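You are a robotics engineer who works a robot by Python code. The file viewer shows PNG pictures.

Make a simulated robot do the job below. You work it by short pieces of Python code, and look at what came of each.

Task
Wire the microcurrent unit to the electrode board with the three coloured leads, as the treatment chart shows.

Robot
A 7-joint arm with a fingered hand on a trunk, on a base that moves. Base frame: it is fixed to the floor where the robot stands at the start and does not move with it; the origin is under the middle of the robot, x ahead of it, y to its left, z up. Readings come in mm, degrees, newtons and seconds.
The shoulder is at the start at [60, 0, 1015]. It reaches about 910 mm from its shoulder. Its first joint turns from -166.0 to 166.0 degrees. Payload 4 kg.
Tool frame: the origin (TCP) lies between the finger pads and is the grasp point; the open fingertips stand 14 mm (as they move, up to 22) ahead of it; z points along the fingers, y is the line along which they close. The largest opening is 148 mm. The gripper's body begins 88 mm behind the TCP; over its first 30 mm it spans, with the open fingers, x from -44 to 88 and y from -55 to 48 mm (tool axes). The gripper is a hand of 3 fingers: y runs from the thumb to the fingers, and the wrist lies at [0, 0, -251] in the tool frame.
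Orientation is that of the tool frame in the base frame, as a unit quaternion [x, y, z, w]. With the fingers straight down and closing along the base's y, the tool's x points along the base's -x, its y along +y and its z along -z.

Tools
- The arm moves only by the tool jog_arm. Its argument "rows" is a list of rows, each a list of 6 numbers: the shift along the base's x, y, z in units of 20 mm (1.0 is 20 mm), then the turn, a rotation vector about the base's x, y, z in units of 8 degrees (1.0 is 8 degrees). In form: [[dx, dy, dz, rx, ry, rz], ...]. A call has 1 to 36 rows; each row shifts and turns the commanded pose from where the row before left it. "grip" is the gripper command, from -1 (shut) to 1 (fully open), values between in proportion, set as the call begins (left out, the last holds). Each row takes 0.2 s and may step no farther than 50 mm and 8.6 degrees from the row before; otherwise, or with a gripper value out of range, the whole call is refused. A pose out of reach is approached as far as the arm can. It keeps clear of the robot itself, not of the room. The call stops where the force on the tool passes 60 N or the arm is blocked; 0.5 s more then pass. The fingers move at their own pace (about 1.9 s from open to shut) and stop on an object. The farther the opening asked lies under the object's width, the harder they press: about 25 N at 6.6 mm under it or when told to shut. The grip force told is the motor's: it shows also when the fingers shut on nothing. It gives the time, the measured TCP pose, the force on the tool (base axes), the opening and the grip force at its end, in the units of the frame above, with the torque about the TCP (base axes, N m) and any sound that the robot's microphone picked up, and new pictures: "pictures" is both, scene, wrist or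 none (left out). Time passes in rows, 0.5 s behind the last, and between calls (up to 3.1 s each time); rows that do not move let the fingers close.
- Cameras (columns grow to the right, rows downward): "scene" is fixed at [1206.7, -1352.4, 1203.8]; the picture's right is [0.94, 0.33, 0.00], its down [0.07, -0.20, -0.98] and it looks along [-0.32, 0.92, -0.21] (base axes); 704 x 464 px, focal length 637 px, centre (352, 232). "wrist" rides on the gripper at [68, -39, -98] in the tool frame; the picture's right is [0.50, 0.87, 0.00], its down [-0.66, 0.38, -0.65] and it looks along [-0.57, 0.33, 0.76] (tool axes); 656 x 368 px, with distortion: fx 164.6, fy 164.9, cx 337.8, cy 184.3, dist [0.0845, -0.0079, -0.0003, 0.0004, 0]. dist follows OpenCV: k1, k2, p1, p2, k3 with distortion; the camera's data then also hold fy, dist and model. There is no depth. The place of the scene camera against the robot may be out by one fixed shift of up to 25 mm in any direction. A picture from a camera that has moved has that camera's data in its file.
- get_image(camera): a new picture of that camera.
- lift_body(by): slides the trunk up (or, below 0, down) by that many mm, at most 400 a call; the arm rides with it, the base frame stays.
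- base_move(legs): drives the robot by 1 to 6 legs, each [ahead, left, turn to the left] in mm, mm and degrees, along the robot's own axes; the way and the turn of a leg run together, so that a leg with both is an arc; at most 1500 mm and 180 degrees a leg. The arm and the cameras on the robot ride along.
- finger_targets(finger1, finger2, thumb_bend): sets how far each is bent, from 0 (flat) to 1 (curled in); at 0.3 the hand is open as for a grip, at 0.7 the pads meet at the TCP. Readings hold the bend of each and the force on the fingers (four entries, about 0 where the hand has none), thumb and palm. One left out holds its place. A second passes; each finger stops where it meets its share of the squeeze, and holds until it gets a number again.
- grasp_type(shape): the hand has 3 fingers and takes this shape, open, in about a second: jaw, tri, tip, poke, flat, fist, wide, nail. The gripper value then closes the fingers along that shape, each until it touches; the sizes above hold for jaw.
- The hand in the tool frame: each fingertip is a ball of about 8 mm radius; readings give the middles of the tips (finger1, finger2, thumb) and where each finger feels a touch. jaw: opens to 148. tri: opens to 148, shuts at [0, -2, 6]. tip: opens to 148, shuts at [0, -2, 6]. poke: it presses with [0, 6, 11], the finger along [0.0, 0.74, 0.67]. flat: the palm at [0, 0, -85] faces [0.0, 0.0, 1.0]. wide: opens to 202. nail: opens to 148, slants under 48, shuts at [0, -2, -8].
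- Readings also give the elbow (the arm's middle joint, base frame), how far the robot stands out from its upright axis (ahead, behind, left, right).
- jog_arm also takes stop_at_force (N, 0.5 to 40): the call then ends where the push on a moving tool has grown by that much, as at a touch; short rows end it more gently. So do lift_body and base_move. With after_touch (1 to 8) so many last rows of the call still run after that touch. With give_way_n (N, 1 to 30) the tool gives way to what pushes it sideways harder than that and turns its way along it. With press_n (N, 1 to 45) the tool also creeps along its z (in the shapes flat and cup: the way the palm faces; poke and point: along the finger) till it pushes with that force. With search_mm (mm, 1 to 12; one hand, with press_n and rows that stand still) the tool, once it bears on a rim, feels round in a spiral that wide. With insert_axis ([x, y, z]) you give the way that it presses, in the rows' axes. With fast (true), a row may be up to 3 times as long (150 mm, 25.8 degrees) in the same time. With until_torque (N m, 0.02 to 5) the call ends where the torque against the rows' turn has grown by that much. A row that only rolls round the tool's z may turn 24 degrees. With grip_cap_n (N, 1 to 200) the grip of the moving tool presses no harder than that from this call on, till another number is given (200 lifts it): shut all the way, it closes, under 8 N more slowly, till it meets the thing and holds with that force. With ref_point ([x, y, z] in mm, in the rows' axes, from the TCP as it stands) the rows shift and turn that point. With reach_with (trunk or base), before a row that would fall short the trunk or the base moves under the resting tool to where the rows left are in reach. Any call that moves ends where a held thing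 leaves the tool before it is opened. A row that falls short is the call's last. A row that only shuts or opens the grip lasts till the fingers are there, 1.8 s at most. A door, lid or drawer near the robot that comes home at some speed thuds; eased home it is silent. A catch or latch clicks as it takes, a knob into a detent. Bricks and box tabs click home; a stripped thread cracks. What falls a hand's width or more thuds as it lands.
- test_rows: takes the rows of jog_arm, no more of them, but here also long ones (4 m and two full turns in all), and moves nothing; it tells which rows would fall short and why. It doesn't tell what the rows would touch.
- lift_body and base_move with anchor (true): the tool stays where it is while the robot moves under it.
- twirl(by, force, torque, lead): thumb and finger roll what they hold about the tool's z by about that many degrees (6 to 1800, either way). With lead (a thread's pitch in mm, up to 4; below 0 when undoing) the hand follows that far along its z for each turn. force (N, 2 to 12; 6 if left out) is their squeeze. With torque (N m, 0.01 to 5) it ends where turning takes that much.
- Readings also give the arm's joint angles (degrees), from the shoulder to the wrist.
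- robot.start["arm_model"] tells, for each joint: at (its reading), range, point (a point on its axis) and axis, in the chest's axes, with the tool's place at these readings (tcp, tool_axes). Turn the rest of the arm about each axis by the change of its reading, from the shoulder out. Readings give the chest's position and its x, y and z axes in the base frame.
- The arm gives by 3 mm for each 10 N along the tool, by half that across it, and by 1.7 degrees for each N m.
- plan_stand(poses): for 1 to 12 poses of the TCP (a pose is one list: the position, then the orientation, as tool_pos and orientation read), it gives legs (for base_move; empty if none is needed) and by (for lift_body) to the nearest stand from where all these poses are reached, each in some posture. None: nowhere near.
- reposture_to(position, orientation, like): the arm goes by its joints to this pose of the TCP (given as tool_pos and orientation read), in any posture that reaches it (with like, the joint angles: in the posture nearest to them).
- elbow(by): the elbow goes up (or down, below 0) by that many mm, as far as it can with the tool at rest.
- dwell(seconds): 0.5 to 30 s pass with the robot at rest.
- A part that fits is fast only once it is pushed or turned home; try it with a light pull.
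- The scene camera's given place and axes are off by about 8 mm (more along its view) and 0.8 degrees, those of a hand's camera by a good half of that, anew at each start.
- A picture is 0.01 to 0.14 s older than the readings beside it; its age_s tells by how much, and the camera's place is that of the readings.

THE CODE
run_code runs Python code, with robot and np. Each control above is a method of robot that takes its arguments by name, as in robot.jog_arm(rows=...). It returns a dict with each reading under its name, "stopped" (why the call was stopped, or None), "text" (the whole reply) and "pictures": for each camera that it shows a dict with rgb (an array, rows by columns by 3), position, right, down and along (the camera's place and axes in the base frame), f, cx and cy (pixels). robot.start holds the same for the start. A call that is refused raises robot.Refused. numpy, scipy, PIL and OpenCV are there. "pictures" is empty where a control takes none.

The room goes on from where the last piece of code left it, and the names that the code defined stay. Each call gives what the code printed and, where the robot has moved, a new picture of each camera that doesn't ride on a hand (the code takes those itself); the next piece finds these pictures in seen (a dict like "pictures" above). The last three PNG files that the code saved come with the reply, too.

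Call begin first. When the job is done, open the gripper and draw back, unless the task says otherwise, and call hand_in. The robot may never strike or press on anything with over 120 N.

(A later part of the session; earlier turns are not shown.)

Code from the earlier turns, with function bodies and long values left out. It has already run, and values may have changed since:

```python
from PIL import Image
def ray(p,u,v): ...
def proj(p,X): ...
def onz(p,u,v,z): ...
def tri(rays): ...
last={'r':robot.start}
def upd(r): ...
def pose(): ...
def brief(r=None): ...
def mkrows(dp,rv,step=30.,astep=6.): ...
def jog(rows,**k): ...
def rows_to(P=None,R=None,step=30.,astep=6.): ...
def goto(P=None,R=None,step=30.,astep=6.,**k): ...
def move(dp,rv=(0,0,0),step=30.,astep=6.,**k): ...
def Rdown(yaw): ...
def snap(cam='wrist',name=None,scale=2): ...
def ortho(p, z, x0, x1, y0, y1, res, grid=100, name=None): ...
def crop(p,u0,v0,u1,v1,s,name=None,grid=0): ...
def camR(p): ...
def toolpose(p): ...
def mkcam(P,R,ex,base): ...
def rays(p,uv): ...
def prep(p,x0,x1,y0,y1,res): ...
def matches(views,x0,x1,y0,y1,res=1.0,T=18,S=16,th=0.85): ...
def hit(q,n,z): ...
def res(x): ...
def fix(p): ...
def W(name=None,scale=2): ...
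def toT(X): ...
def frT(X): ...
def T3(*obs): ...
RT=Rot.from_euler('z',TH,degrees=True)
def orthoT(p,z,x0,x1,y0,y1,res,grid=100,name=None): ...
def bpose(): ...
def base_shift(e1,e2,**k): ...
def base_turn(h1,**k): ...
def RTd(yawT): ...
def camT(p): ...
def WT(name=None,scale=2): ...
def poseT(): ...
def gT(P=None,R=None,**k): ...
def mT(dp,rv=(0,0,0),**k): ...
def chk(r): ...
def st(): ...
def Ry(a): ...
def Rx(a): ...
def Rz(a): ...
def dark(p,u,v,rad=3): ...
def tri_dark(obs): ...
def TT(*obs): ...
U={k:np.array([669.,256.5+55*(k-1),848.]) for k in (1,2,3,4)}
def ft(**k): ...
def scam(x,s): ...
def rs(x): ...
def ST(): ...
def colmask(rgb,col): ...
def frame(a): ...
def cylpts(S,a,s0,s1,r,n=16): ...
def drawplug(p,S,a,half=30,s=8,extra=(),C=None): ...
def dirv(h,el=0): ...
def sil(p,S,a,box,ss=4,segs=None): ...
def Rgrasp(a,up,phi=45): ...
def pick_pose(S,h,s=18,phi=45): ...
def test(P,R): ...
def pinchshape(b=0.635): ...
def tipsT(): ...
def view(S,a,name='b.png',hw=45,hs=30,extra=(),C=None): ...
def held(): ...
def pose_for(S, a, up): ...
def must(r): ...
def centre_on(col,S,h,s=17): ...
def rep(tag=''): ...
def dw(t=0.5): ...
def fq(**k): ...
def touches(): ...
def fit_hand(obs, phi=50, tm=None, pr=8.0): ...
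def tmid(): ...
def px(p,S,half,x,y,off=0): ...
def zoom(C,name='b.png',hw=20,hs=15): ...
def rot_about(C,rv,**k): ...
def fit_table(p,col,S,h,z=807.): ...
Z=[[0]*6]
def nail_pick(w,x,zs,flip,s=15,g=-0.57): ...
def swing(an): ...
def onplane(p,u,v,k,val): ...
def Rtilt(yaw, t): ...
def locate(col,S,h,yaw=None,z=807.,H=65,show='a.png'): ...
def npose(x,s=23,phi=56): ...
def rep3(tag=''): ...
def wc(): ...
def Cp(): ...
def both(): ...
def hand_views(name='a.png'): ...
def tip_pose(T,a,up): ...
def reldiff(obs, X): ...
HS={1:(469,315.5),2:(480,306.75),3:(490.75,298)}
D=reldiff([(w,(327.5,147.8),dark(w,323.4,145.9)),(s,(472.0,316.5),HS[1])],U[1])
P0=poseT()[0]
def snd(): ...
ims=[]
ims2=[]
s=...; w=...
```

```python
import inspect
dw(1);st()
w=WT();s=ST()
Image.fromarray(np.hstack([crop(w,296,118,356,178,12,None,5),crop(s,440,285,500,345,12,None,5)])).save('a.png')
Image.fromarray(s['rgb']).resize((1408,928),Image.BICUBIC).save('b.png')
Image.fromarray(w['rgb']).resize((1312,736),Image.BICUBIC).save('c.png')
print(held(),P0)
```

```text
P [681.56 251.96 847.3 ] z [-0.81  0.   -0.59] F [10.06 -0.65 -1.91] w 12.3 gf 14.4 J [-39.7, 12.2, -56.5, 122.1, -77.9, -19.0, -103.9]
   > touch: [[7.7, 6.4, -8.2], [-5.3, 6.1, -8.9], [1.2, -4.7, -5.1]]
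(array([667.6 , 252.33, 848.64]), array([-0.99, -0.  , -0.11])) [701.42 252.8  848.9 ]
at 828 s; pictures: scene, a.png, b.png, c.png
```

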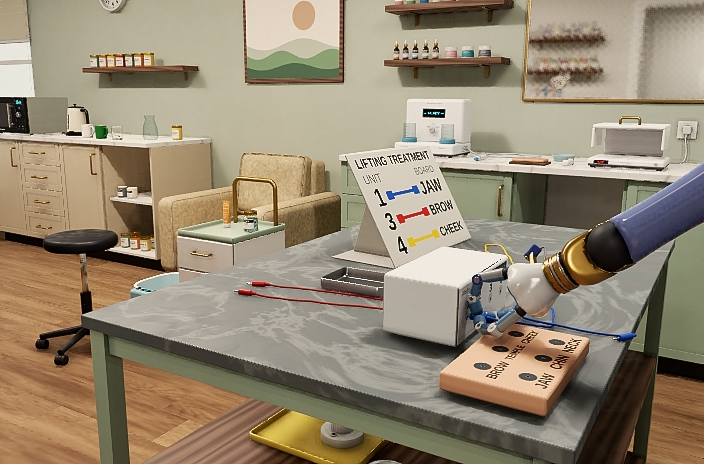

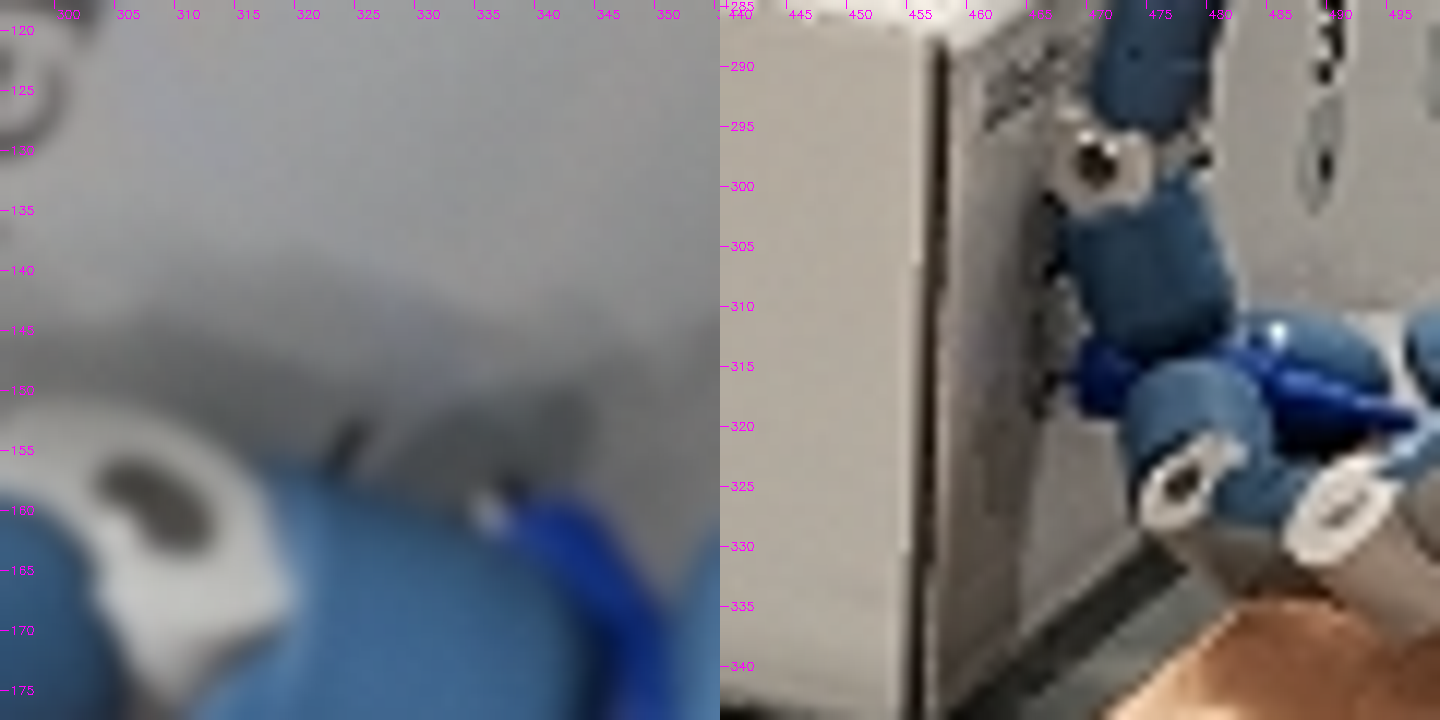

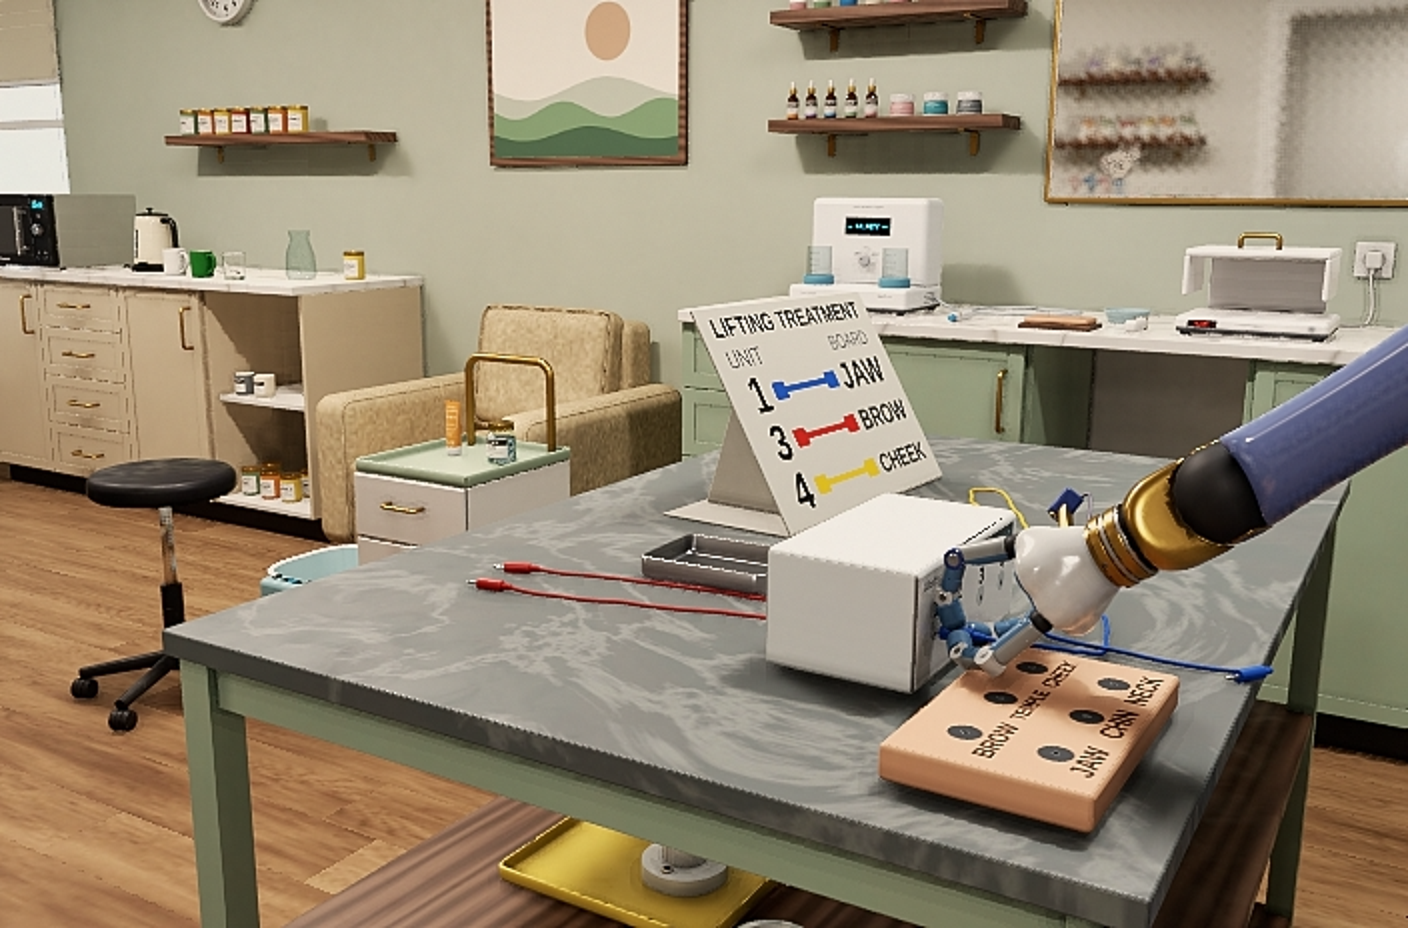

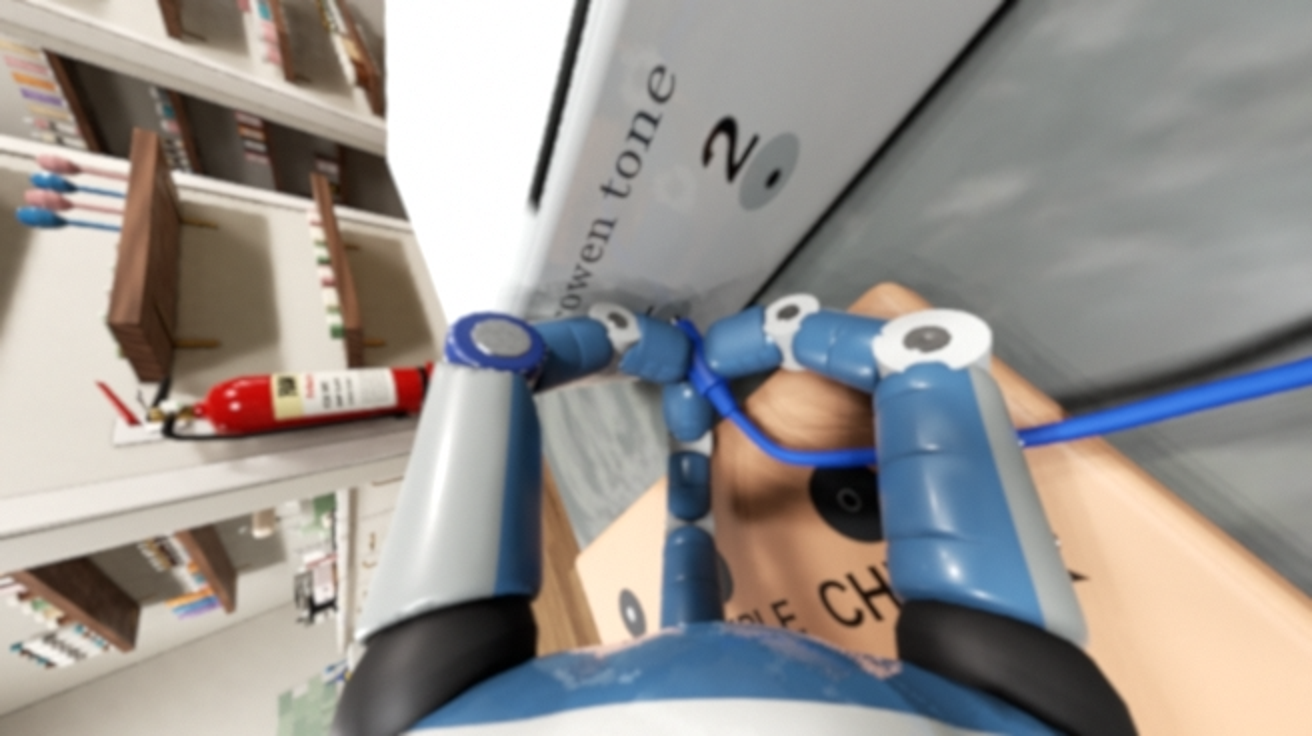

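```python
ims=[]
for i in range(3):
    r=mT([1.2,0,0],step=1.2);dw(0.6);rep3(i);print(poseT()[0])
    w=WT();s=ST();ims.append(np.vstack([crop(w,315,140,355,180,12,None,5),crop(s,455,295,495,335,12,None,5)]))
Image.fromarray(np.hstack(ims)).save('a.png')
```

```text
0 z 847.1999999999999 F [ 8.58 -0.39 -1.61] tips [[11.6, 6.0, -11.5], [-10.7, 5.5, -11.7], [-0.3, -8.7, -11.3]] ff [12.9, 12.3, 0.0] 3.7 touch [[6.7, 6.5, -9.7], [-4.6, 6.1, -8.9], [0.5, -5.4, -5.1]] w 12.3 14.1
[681.75 252.   847.2 ]
1 z 849.3999999999999 F [ 5.83  0.33 -3.54] tips [[11.6, 6.0, -11.5], [-10.7, 5.5, -11.7], [-0.3, -8.7, -11.3]] ff [12.8, 12.2, 0.0] 3.1 touch [[6.6, 7.1, -9.1], [-3.5, 6.1, -9.3], [1.2, -5.1, -5.2]] w 12.0 14.4
[681.88 251.41 849.4 ]
2 z 849.4999999999999 F [ 4.34  1.55 -3.75] tips [[11.6, 6.0, -11.5], [-10.7, 5.5, -11.7], [-0.3, -8.7, -11.3]] ff [12.7, 11.0, 0.1] 2.9 touch [[5.5, 6.0, -8.2], [-4.9, 5.7, -8.8], [1.1, -4.6, -4.5]] w 11.9 14.2
[682.14 251.16 849.5 ]
at 831 s; pictures: scene, a.png
```

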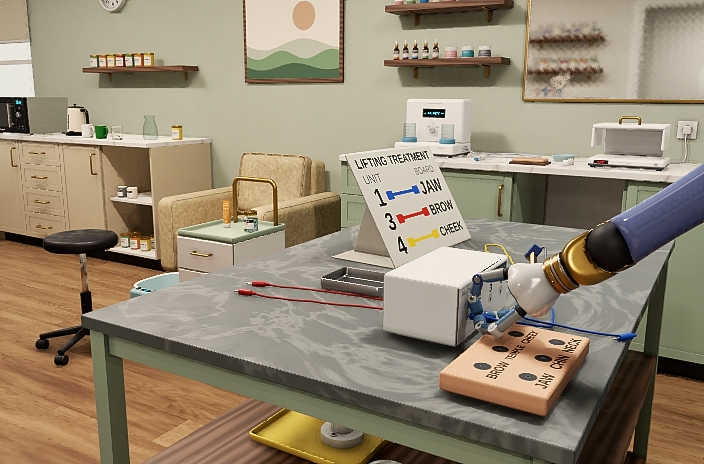

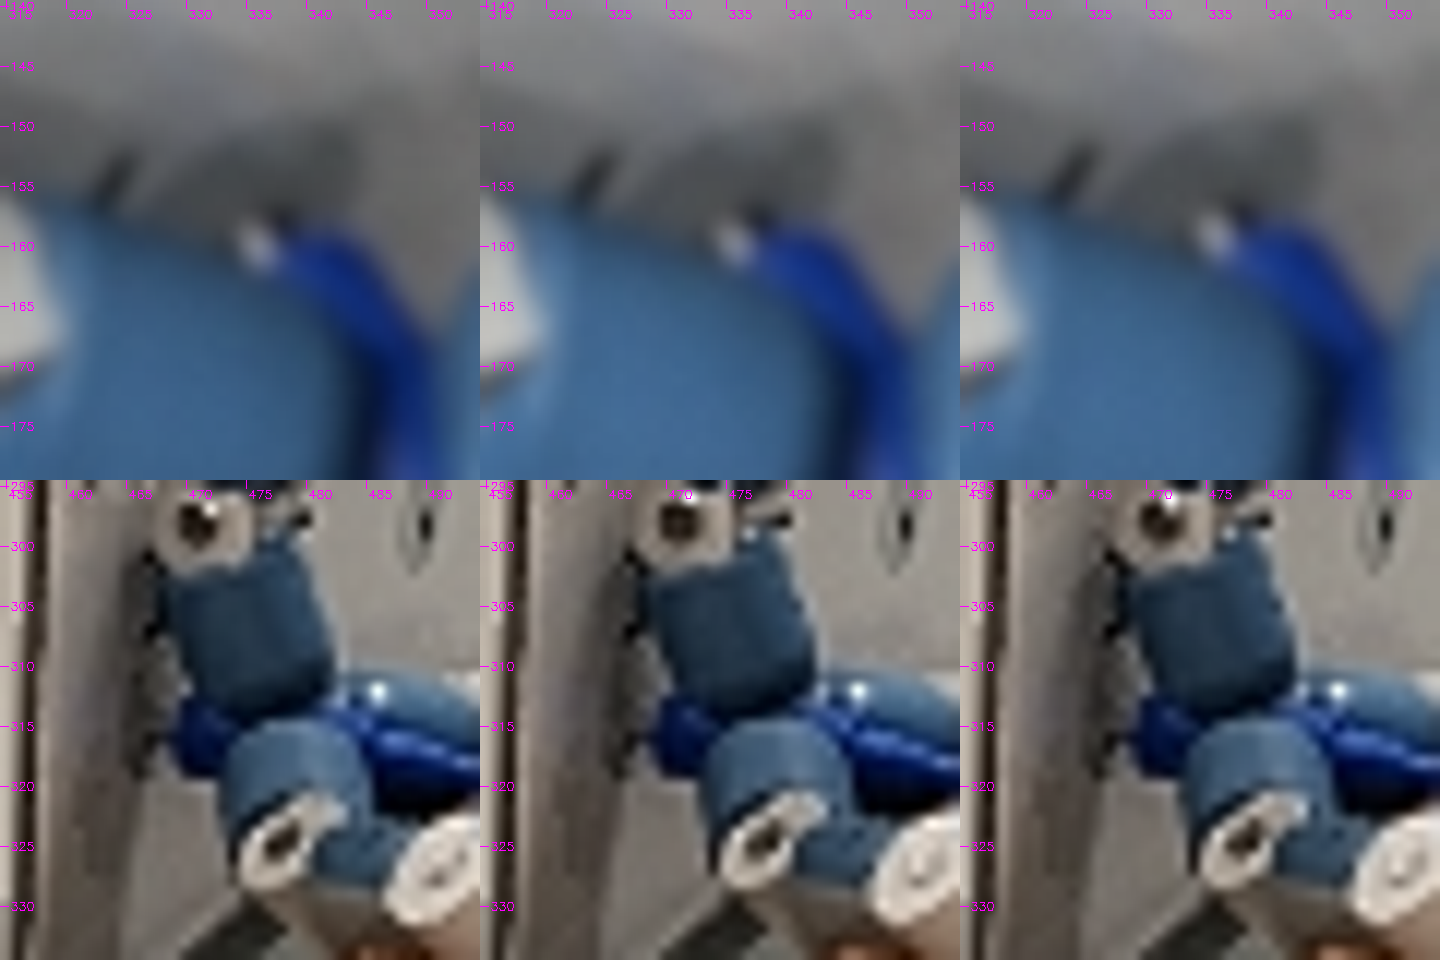

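```python
for i in range(2):
    r=mT([1.2,0,-0.4],step=1.2);dw(0.6);rep3(i);print(poseT()[0])
r=jog(Z*6,grip=-0.88);dw(0.5);rep3('open')
r=jog(Z*4,grip=-0.8);dw(0.5);rep3('open')
w=WT();s=ST()
Image.fromarray(np.hstack([crop(w,306,135,366,195,12,None,5),crop(s,450,285,510,345,12,None,5)])).save('a.png')
```

```text
0 z 849.0999999999999 F [ 3.26 -0.33 -1.99] tips [[11.6, 6.0, -11.5], [-10.8, 4.9, -11.4], [0.6, -9.9, -10.8]] ff [12.2, 10.8, 0.0] 4.6 touch [[5.7, 4.9, -8.5], [-4.6, 4.4, -8.9], [1.3, -5.1, -4.6]] w 12.1 13.9
[682.39 251.42 849.1 ]
1 z 849.2999999999998 F [ 0.87 -0.99 -3.98] tips [[12.5, 6.4, -10.1], [-10.8, 4.9, -11.4], [0.6, -9.9, -10.8]] ff [11.3, 11.1, 0.0] 3.5 touch [[6.0, 5.0, -7.9], [-5.2, 4.8, -7.9], [1.2, -4.2, -3.8]] w 11.8 14.1
[682.28 252.42 849.3 ]
open z 848.2999999999998 F [ 2.03  0.1  -2.08] tips [[12.7, 4.4, -11.2], [-11.5, 5.3, -9.9], [-0.4, -9.8, -10.7]] ff [8.6, 8.3, 0.0] 1.9 touch [[5.8, 5.2, -8.3], [-5.2, 5.0, -9.1], [0.0, -4.6, -4.0]] w 11.5 11.0
open z 848.2999999999998 F [-0.1   0.28 -0.58] tips [[13.6, 5.8, -10.7], [-12.7, 5.5, -10.2], [-0.1, -12.1, -9.9]] ff [0.9, 1.0, 0.1] 0.1 touch [[5.8, 5.4, -10.1], [-5.3, 6.3, -10.7], None] w 15.0 0.0
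at 837 s; pictures: scene, a.png
```

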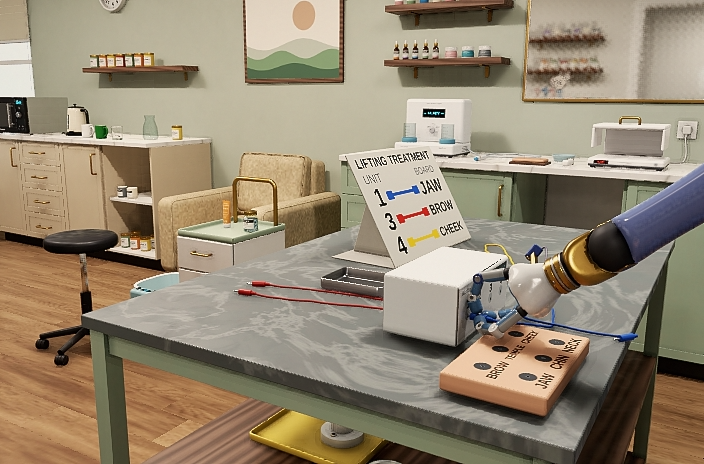

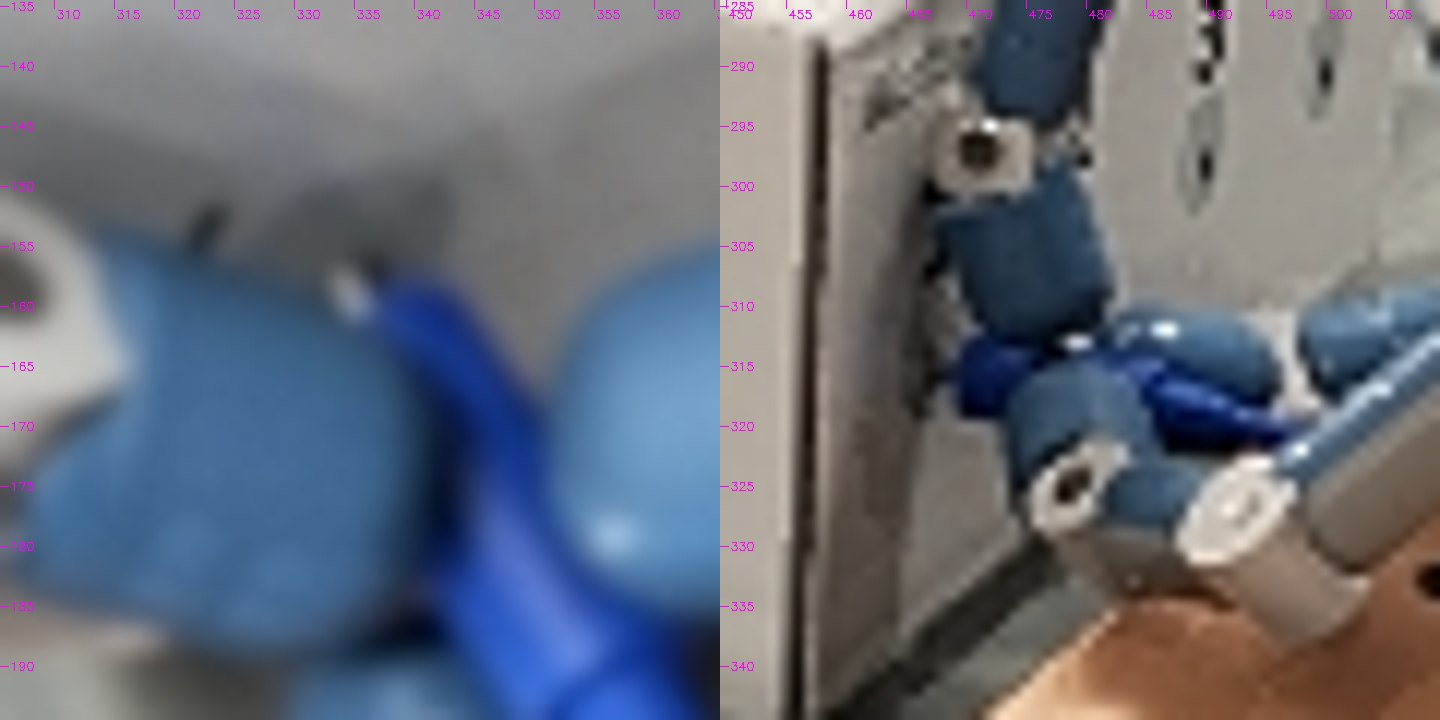

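```python
r=jog(Z*4,grip=-0.76);dw(0.5);rep3('open')
r=mT([7,0,0],step=1.5);dw(0.6);rep3('back');print(poseT()[0])
w=WT();s=ST()
Image.fromarray(np.hstack([crop(w,296,125,366,195,10,None,5),crop(s,452,295,502,345,14,None,5)])).save('a.png')
```

```text
open z 848.6999999999999 F [ 1.79 -0.1  -0.68] tips [[13.3, 6.7, -10.3], [-12.9, 6.0, -11.5], [0.3, -12.9, -10.1]] ff [0.1, 0.2, 0.1] 1.8 touch [None, None, [-0.6, -40.5, -7.6]] w 17.2 0.0
back z 848.5999999999999 F [0.07 0.09 0.31] tips [[14.0, 7.8, -7.3], [-14.4, 8.4, -7.5], [0.4, -16.9, -7.6]] ff [0.1, 0.0, 0.0] 0.0 touch None w 17.2 0.0
[690.93 252.11 848.6 ]
at 841 s; pictures: scene, a.png
```

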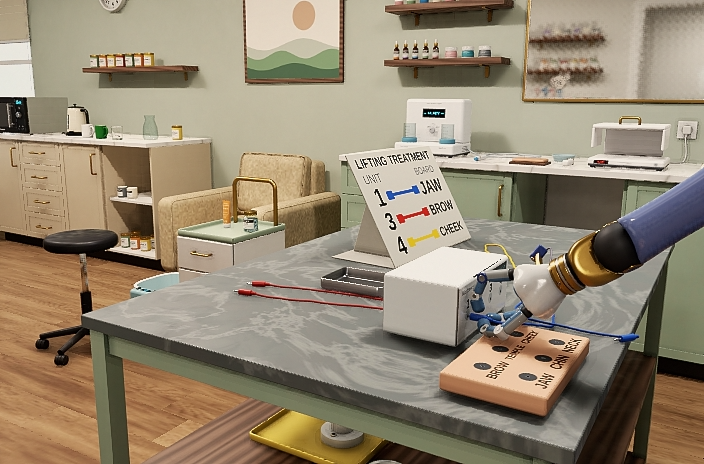

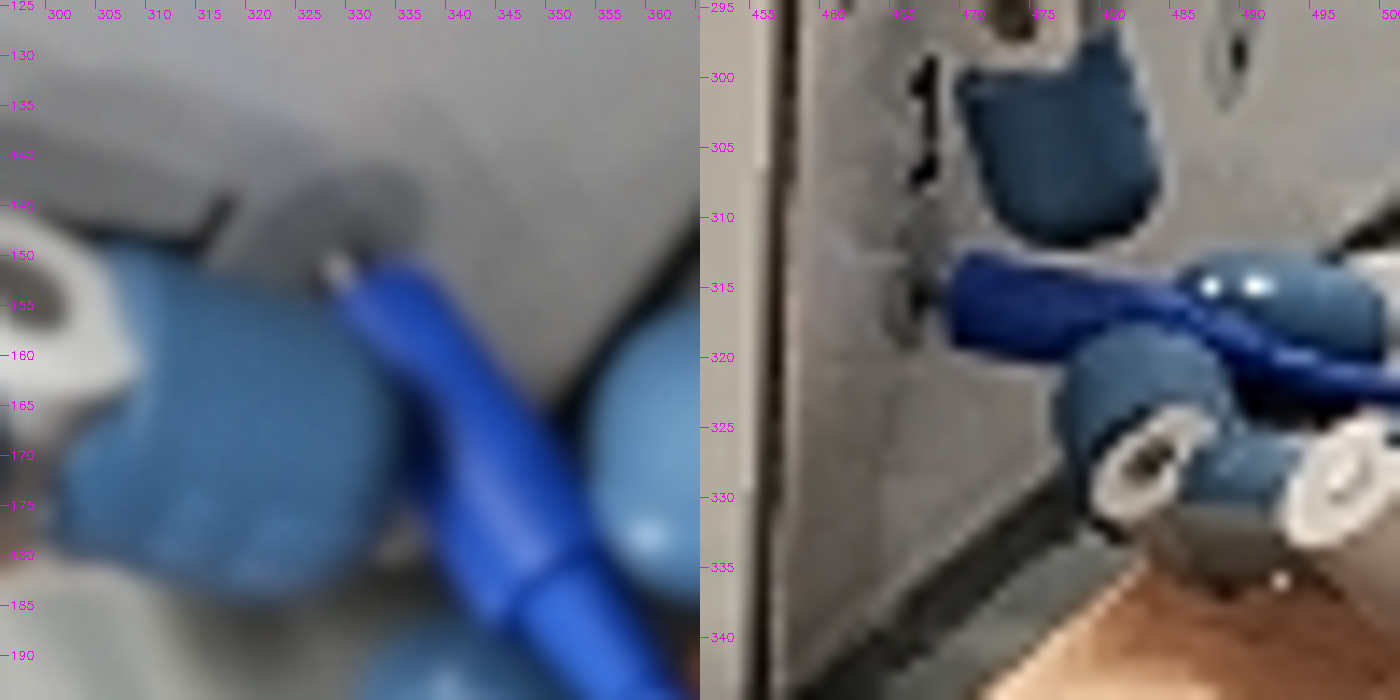

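```python
r=mT([2,0,0],step=1.5)
r=jog(Z*5,grip=-0.84,grip_cap_n=5);dw(0.5);rep3('c1')
r=jog(Z*6,grip=-1,grip_cap_n=8);dw(0.8);rep3('c2');print(poseT()[0])
w=WT();s=ST()
Image.fromarray(np.hstack([crop(w,296,125,366,195,10,None,5),crop(s,452,295,502,345,14,None,5)])).save('a.png')
```

```text
c1 z 847.1999999999999 F [0.49 0.18 0.18] tips [[13.6, 7.3, -7.9], [-12.4, 8.4, -7.3], [0.3, -13.8, -7.7]] ff [0.3, 0.2, 0.0] 0.1 touch [[5.9, 4.8, -6.2], None, None] w 11.9 0.0
c2 z 847.5999999999999 F [1.6  0.01 0.72] tips [[10.9, 6.0, -8.0], [-10.3, 5.8, -8.0], [-0.3, -9.4, -9.1]] ff [7.9, 7.2, 0.1] 4.5 touch [[5.4, 5.3, -3.1], [-5.1, 5.9, -2.9], [1.7, -4.9, -2.1]] w 7.7 7.6
[693.82 252.93 847.6 ]
at 847 s; pictures: scene, a.png
```

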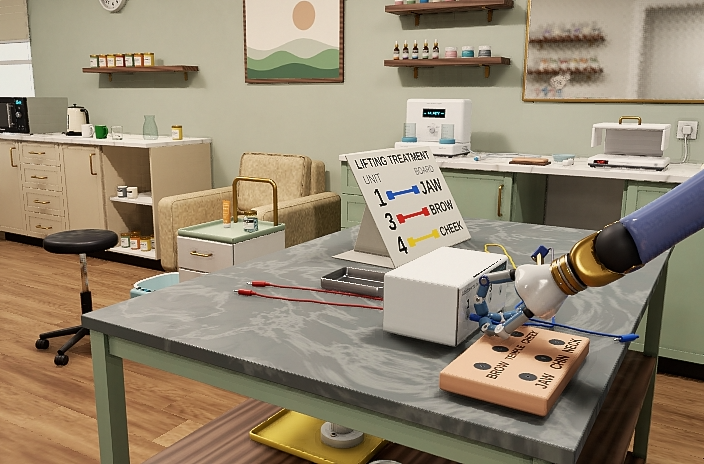

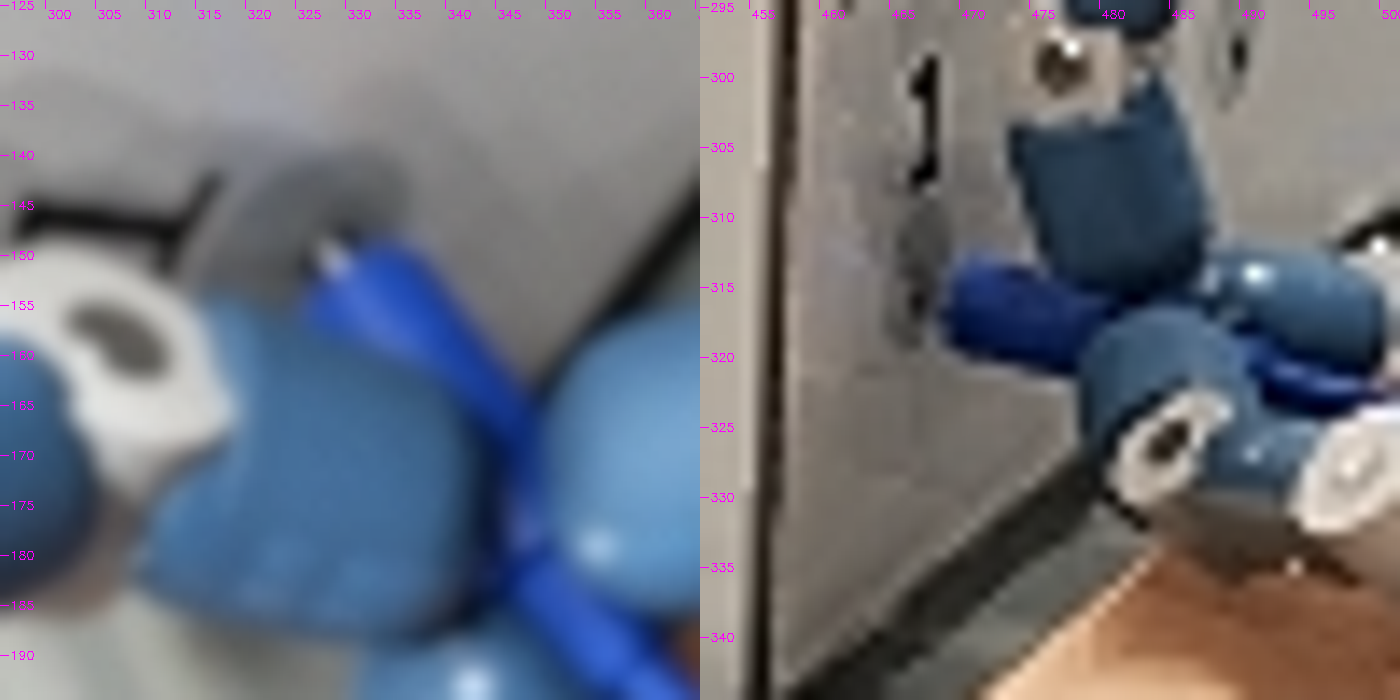

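```python
print(proj(s,np.array([[667,256,848],[697,256,848.]])))
ims=[]
def shot():
    w=WT();s=ST();ims.append(np.vstack([crop(w,315,140,355,180,7,None,5),crop(s,452,295,492,335,7,None,5)]));return w,s
r=jog(Z*2,grip=-1,grip_cap_n=11)
for i in range(5):
    r=mT([-1.3,0,0.15],step=1.3);snd();dw(0.5);snd();rep3(i);print(poseT()[0]);shot()
    if RT.inv().apply(last['r']['mean force'])[0]>11: break
Image.fromarray(np.hstack(ims)).save('a.png')
```

```text
[[468.02 315.1 ]
 [485.27 318.35]]
0 z 848.6999999999999 F [3.66 0.02 0.52] tips [[10.9, 6.0, -8.0], [-10.3, 5.8, -8.0], [-0.3, -9.4, -9.1]] ff [11.2, 10.5, 0.0] 6.3 touch [[5.7, 6.8, -2.5], [-4.4, 5.7, -3.0], [0.5, -5.1, -1.3]] w 7.7 11.0
[693.14 252.78 848.7 ]
1 z 849.1999999999999 F [6.27 0.3  0.82] tips [[12.5, 7.1, -7.9], [-9.6, 7.1, -8.0], [-0.3, -9.4, -9.1]] ff [12.4, 11.9, 0.0] 5.8 touch [[5.3, 5.8, -2.9], [-6.0, 6.6, -3.9], [1.0, -4.2, -1.9]] w 7.2 10.3
[692.75 252.7  849.2 ]
2 z 848.8999999999999 F [ 7.42 -0.08  1.11] tips [[12.5, 7.1, -7.9], [-9.6, 7.1, -8.0], [-0.1, -8.8, -9.6]] ff [14.0, 12.8, 0.1] 6.9 touch [[6.2, 5.3, -3.4], [-5.0, 6.1, -2.8], [0.5, -3.7, -2.0]] w 7.5 10.7
[692.92 252.84 848.9 ]
3 z 849.1999999999999 F [8.78 0.36 0.93] tips [[12.5, 7.1, -7.9], [-9.6, 7.1, -8.0], [-0.1, -8.8, -9.6]] ff [14.4, 13.0, 0.1] 7.3 touch [[6.0, 5.2, -3.2], [-5.0, 5.9, -2.8], [1.1, -3.9, -1.8]] w 7.4 10.7
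[692.35 253.13 849.2 ]
4 z 849.9999999999999 F [11.04  0.69  1.19] tips [[12.5, 7.1, -7.9], [-9.9, 7.7, -7.6], [-0.1, -8.8, -9.6]] ff [14.9, 13.5, 0.0] 6.9 touch [[6.2, 7.1, -3.5], [-4.7, 6.1, -3.1], [1.0, -2.7, -2.0]] w 7.4 10.7
[690.37 252.81 850.  ]
at 852 s; pictures: scene, a.png
```

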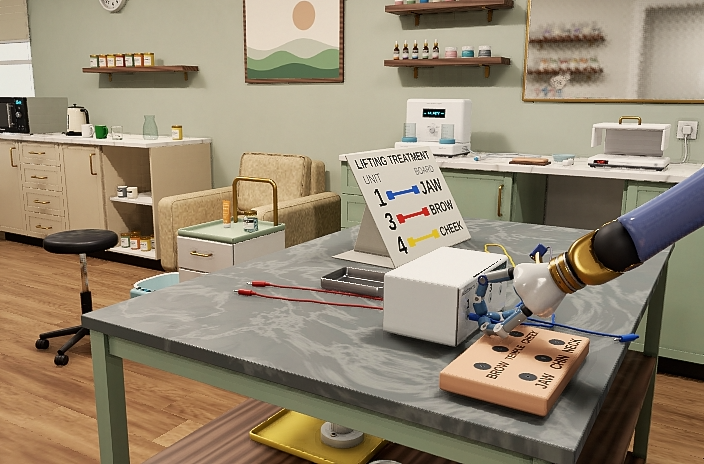

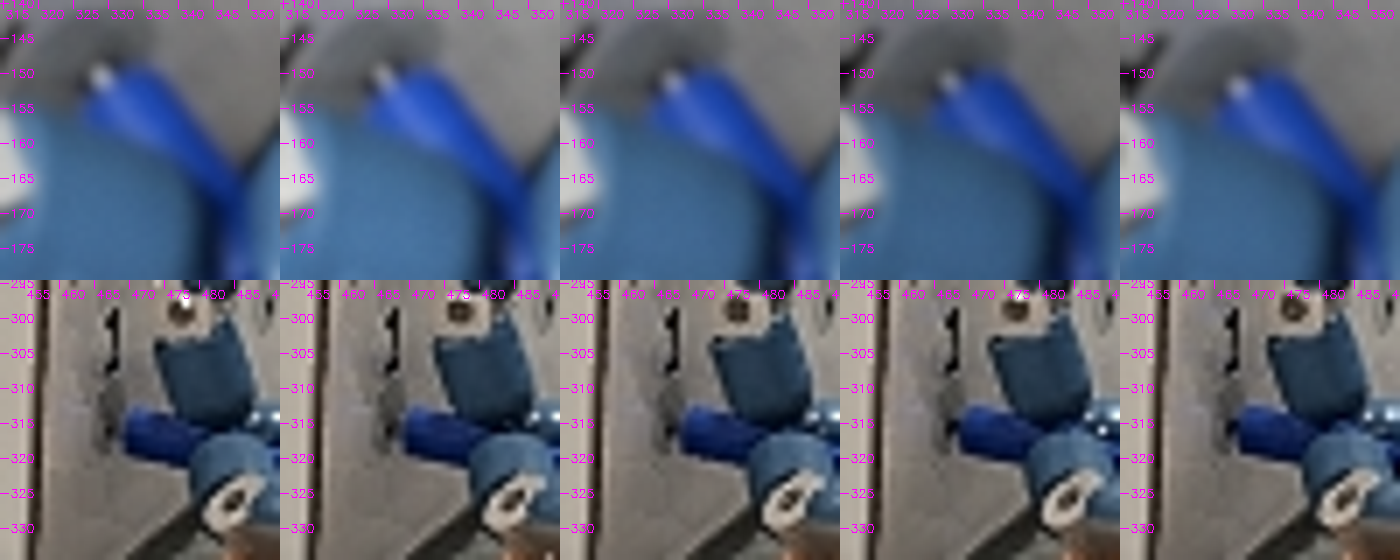

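```python
def edges(s):
    g=s['rgb'].astype(float)
    L=g[300:330,452:463].mean(2).mean(0);d=np.clip(np.percentile(L,70)-L,0,None);ue=452+(d*np.arange(len(d))).sum()/d.sum()
    L=g[299:308,463:472].mean(2).mean(0);d=np.clip(np.percentile(L,70)-L,0,None);u1=463+(d*np.arange(len(d))).sum()/d.sum()
    b=(g[314:318,462:475,2]-g[314:318,462:475,0]).mean(0);b=np.clip((b-b[:3].mean())/(b[-3:].mean()-b[:3].mean()),0,1);up=474.5-b.sum()
    return np.array([ue,u1,up,up-u1])
print(edges(ST()))
ims=[]
for i in range(5):
    r=mT([-1.0,0,0.1],step=1.0);snd();dw(0.5);snd();F=RT.inv().apply(last['r']['mean force']);w,s=shot();e=edges(s);print(i,F,poseT()[0],e,last['r']['grip_width'])
    if F[0]>14: break
Image.fromarray(np.hstack(ims)).save('a.png')
```

```text
[458.56 467.72 468.15   0.43]
0 [10.43  0.17  1.37] [690.54 252.03 850.4 ] [458.59 467.55 467.94   0.4 ] 7.5
1 [9.02 0.18 1.72] [688.04 253.23 849.3 ] [458.67 468.05 466.76  -1.29] 7.5
2 [8.72 0.74 2.  ] [688.04 253.23 849.3 ] [458.66 468.07 466.66  -1.41] 7.5
   ! heard: snap
   SOUND heard: snap
3 [9.19 0.41 1.38] [686.14 252.52 850.1 ] [458.75 468.67 465.78  -2.89] 7.2
4 [11.33  1.33  0.91] [686.14 253.03 849.3 ] [458.77 468.66 465.7   -2.96] 7.5
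at 858 s; pictures: scene, a.png
```

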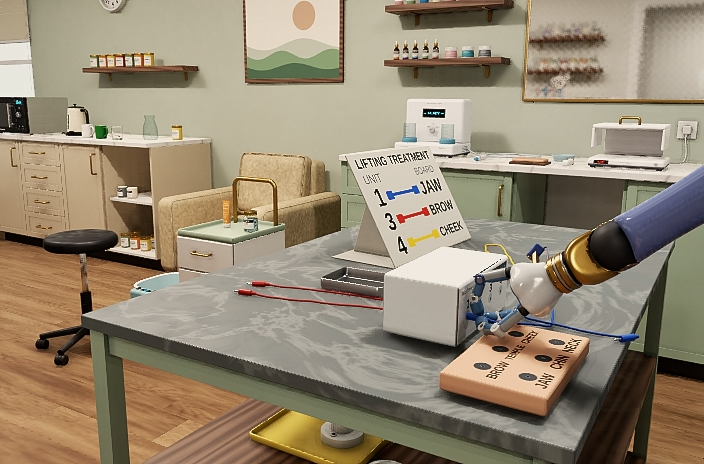

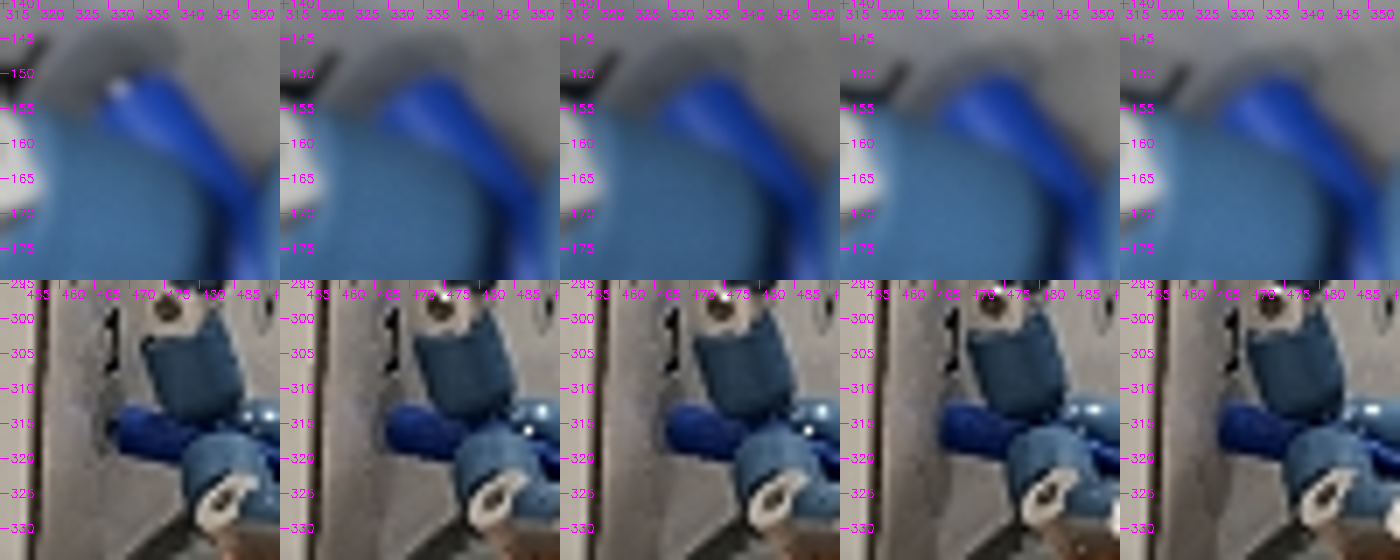

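```python
ims=[]
for i in range(8):
    r=mT([1.5,0,-0.15],step=1.5);snd();dw(0.5);snd();F=RT.inv().apply(last['r']['mean force']);s=ST();e=edges(s);print(i,F,poseT()[0],e,last['r']['grip_width'])
    if F[0]<-1.8: break
shot()
r=jog(Z*5,grip=-0.86);r=jog(Z*4,grip=-0.76);dw(0.5);rep3('open');w,s=shot();print(edges(s))
Image.fromarray(np.hstack(ims)).save('a.png')
```

```text
0 [6.63 1.09 1.9 ] [686.35 252.98 849.1 ] [458.77 468.7  465.72  -2.98] 7.5
1 [4.35 0.67 2.39] [686.55 253.02 849.  ] [458.76 468.7  465.74  -2.96] 7.6
2 [2.48 2.38 3.17] [685.92 252.58 849.4 ] [458.77 468.66 465.75  -2.91] 7.6
3 [0.44 2.14 2.89] [686.11 251.7  849.  ] [458.77 468.64 465.71  -2.93] 7.6
4 [-2.05  1.71  2.89] [687.24 252.14 848.8 ] [458.72 468.59 465.67  -2.92] 7.6
open z 847.9999999999999 F [0.14 0.99 2.56] tips [[14.2, 8.5, -8.6], [-14.8, 8.7, -7.5], [-1.4, -16.8, -8.5]] ff [0.1, 2.9, 0.0] 0.0 touch [None, [-32.1, 26.4, -8.6], None] w 17.5 0.0
[458.84 469.04 465.64  -3.4 ]
at 866 s; pictures: scene, a.png
```

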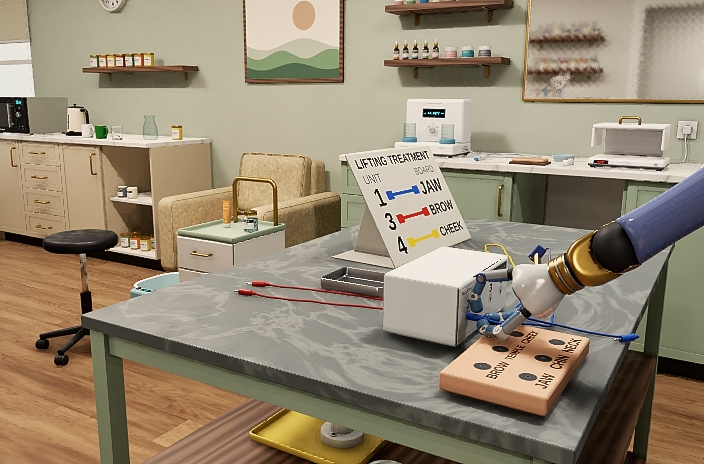

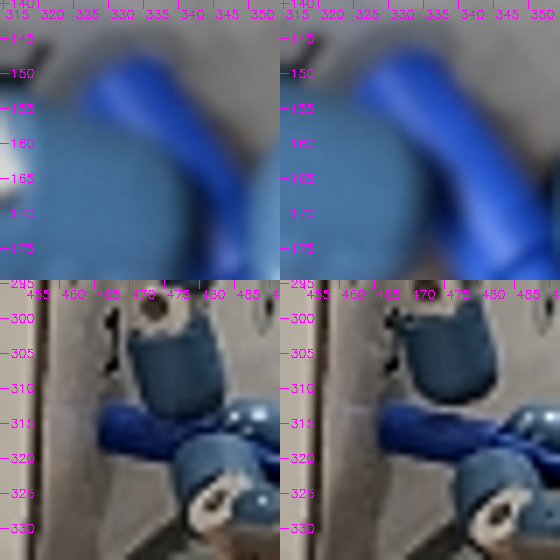

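```python
r=mT([8,0,3],step=2,stop_at_force=4);rep3('a')
r=jog(mkrows(RT.apply([6,0,5]),np.zeros(3),1.5)+Z*2,grip=-0.64);rep3('b')
r=mT([4,0,14],step=2,stop_at_force=3);rep3('c');dw()
w=WT();s=ST()
Image.fromarray(np.hstack([crop(w,250,110,450,290,4,None,20),crop(s,440,260,560,380,6,None,10)])).save('a.png')
```

```text
a z 850.8999999999999 F [ 0.13 -1.1  -0.7 ] tips [[15.2, 8.5, -8.2], [-14.9, 9.2, -8.3], [-1.4, -16.8, -8.5]] ff [0.0, 0.0, 0.0] 0.1 touch None w 18.3 0.0
b z 856.2999999999998 F [-0.17 -0.04  0.1 ] tips [[17.7, 9.0, -8.0], [-18.9, 10.9, -8.2], [-0.2, -20.8, -8.0]] ff [0.0, 0.1, 0.1] 0.0 touch None w 25.4 0.0
c z 869.9999999999999 F [ 0.24 -0.15  0.9 ] tips [[17.7, 9.0, -8.0], [-18.9, 10.9, -8.2], [-0.2, -20.8, -8.0]] ff [0.0, 0.0, 0.0] 0.1 touch None w 25.4 0.1
at 872 s; pictures: scene, a.png
```

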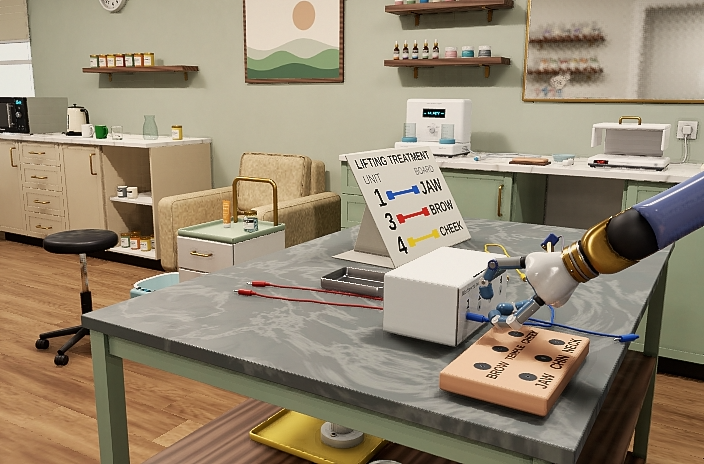

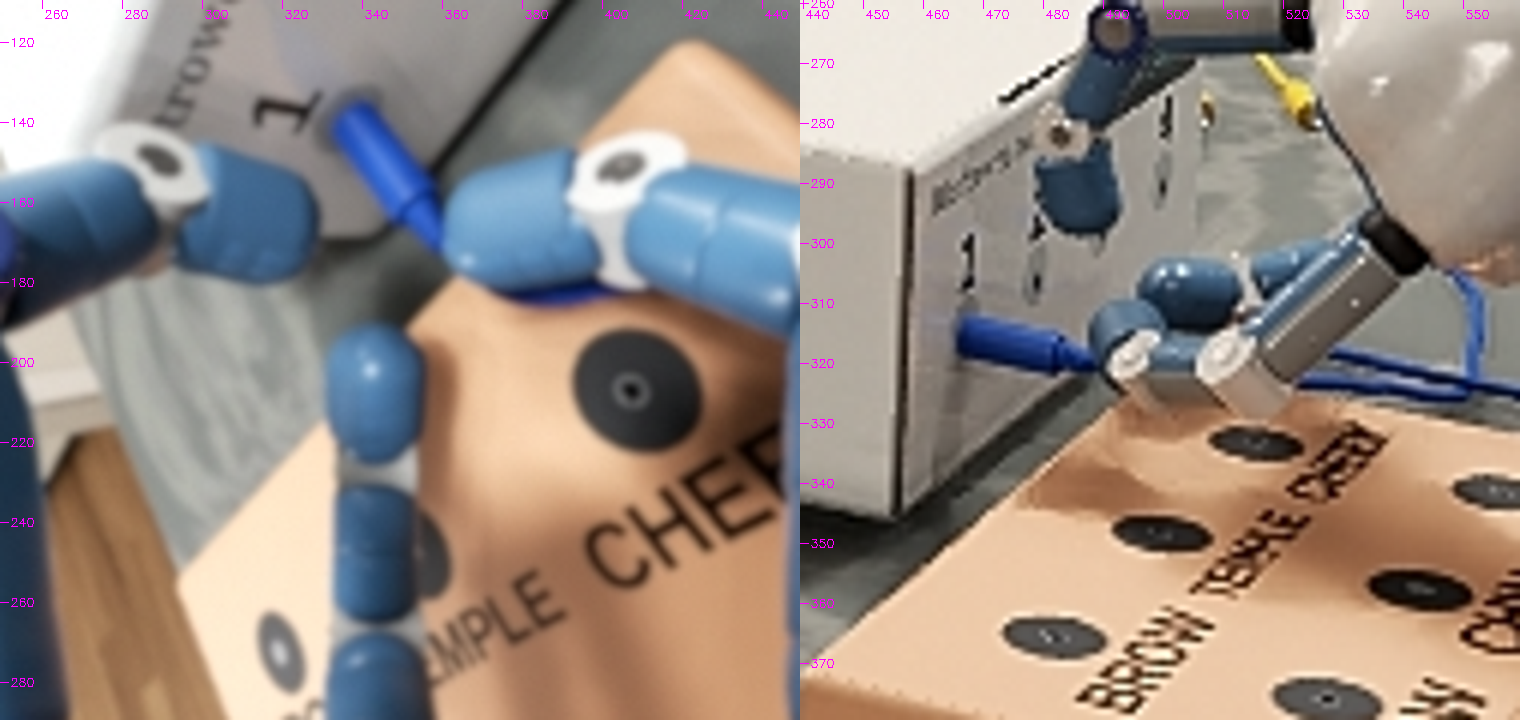

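```python
must(mT([30,0,60],step=8));must(mT([40,40,120],step=20));st()
r=upd(robot.lift_body(by=100));st()
print(r['trunk travel left'] if 'trunk travel left' in r else [k for k in r])
Pt=frT([820,370,1030]);Rt=RT*Rdown(-90)
try:
    r=upd(robot.reposture_to(position=[float(v) for v in Pt],orientation=[float(v) for v in Rt.as_quat()],like=[0,15,0,85,0,80,-30]));st()
except robot.Refused as e: print(e)
print(bpose())
```

```text
P [ 779.19  292.85 1050.9 ] z [-0.81  0.   -0.59] F [ 0.45 -0.21  0.5 ] w 25.4 gf 0.1 J [14.4, -15.5, -7.4, 108.0, -154.4, -38.5, -35.1]
P [ 778.06  290.97 1148.9 ] z [-0.81  0.   -0.59] F [ 0.1  -1.41 -0.3 ] w 25.4 gf 0.0 J [14.2, -15.5, -7.5, 108.2, -154.5, -38.3, -35.0]
['stopped', 'text', 'time', 'tool_pos', 'orientation', 'contact_force', 'moment', 'grip_width', 'grip_force', 'shape', 'bend', 'finger forces', 'fingertips', 'joint angles', 'elbow', 'trunk travel left (down, up)', 'robot x, y, heading', 'stands out', 'chest position', 'chest axes', 'pictures']
P [ 821.31  368.87 1029.5 ] z [-0. -0. -1.] F [0.15 0.24 0.7 ] w 25.4 gf 0.0 J [16.3, 15.6, -11.5, 77.0, 3.2, 87.7, -27.1]
(array([1287.84,  183.  ]), np.float64(180.46870189021524))
at 881 s; pictures: scene
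```

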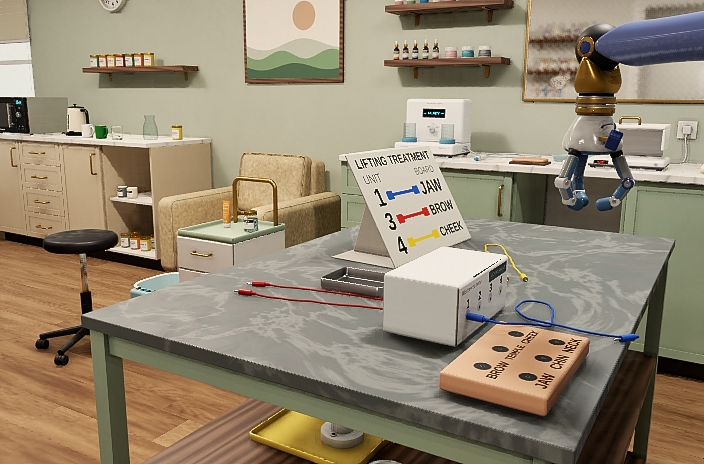

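```python
upd(robot.grasp_type(shape='wide'))
must(gT([860,400,940],Rdown(-90),step=15));dw()
w=WT('b.png');s=ST()
ortho(w,806,640,960,200,560,0.4,20,'a.png')
crop(s,490,280,660,370,8,'c.png',10);
```

```text
at 884 s; pictures: scene, b.png, a.png, c.png
```

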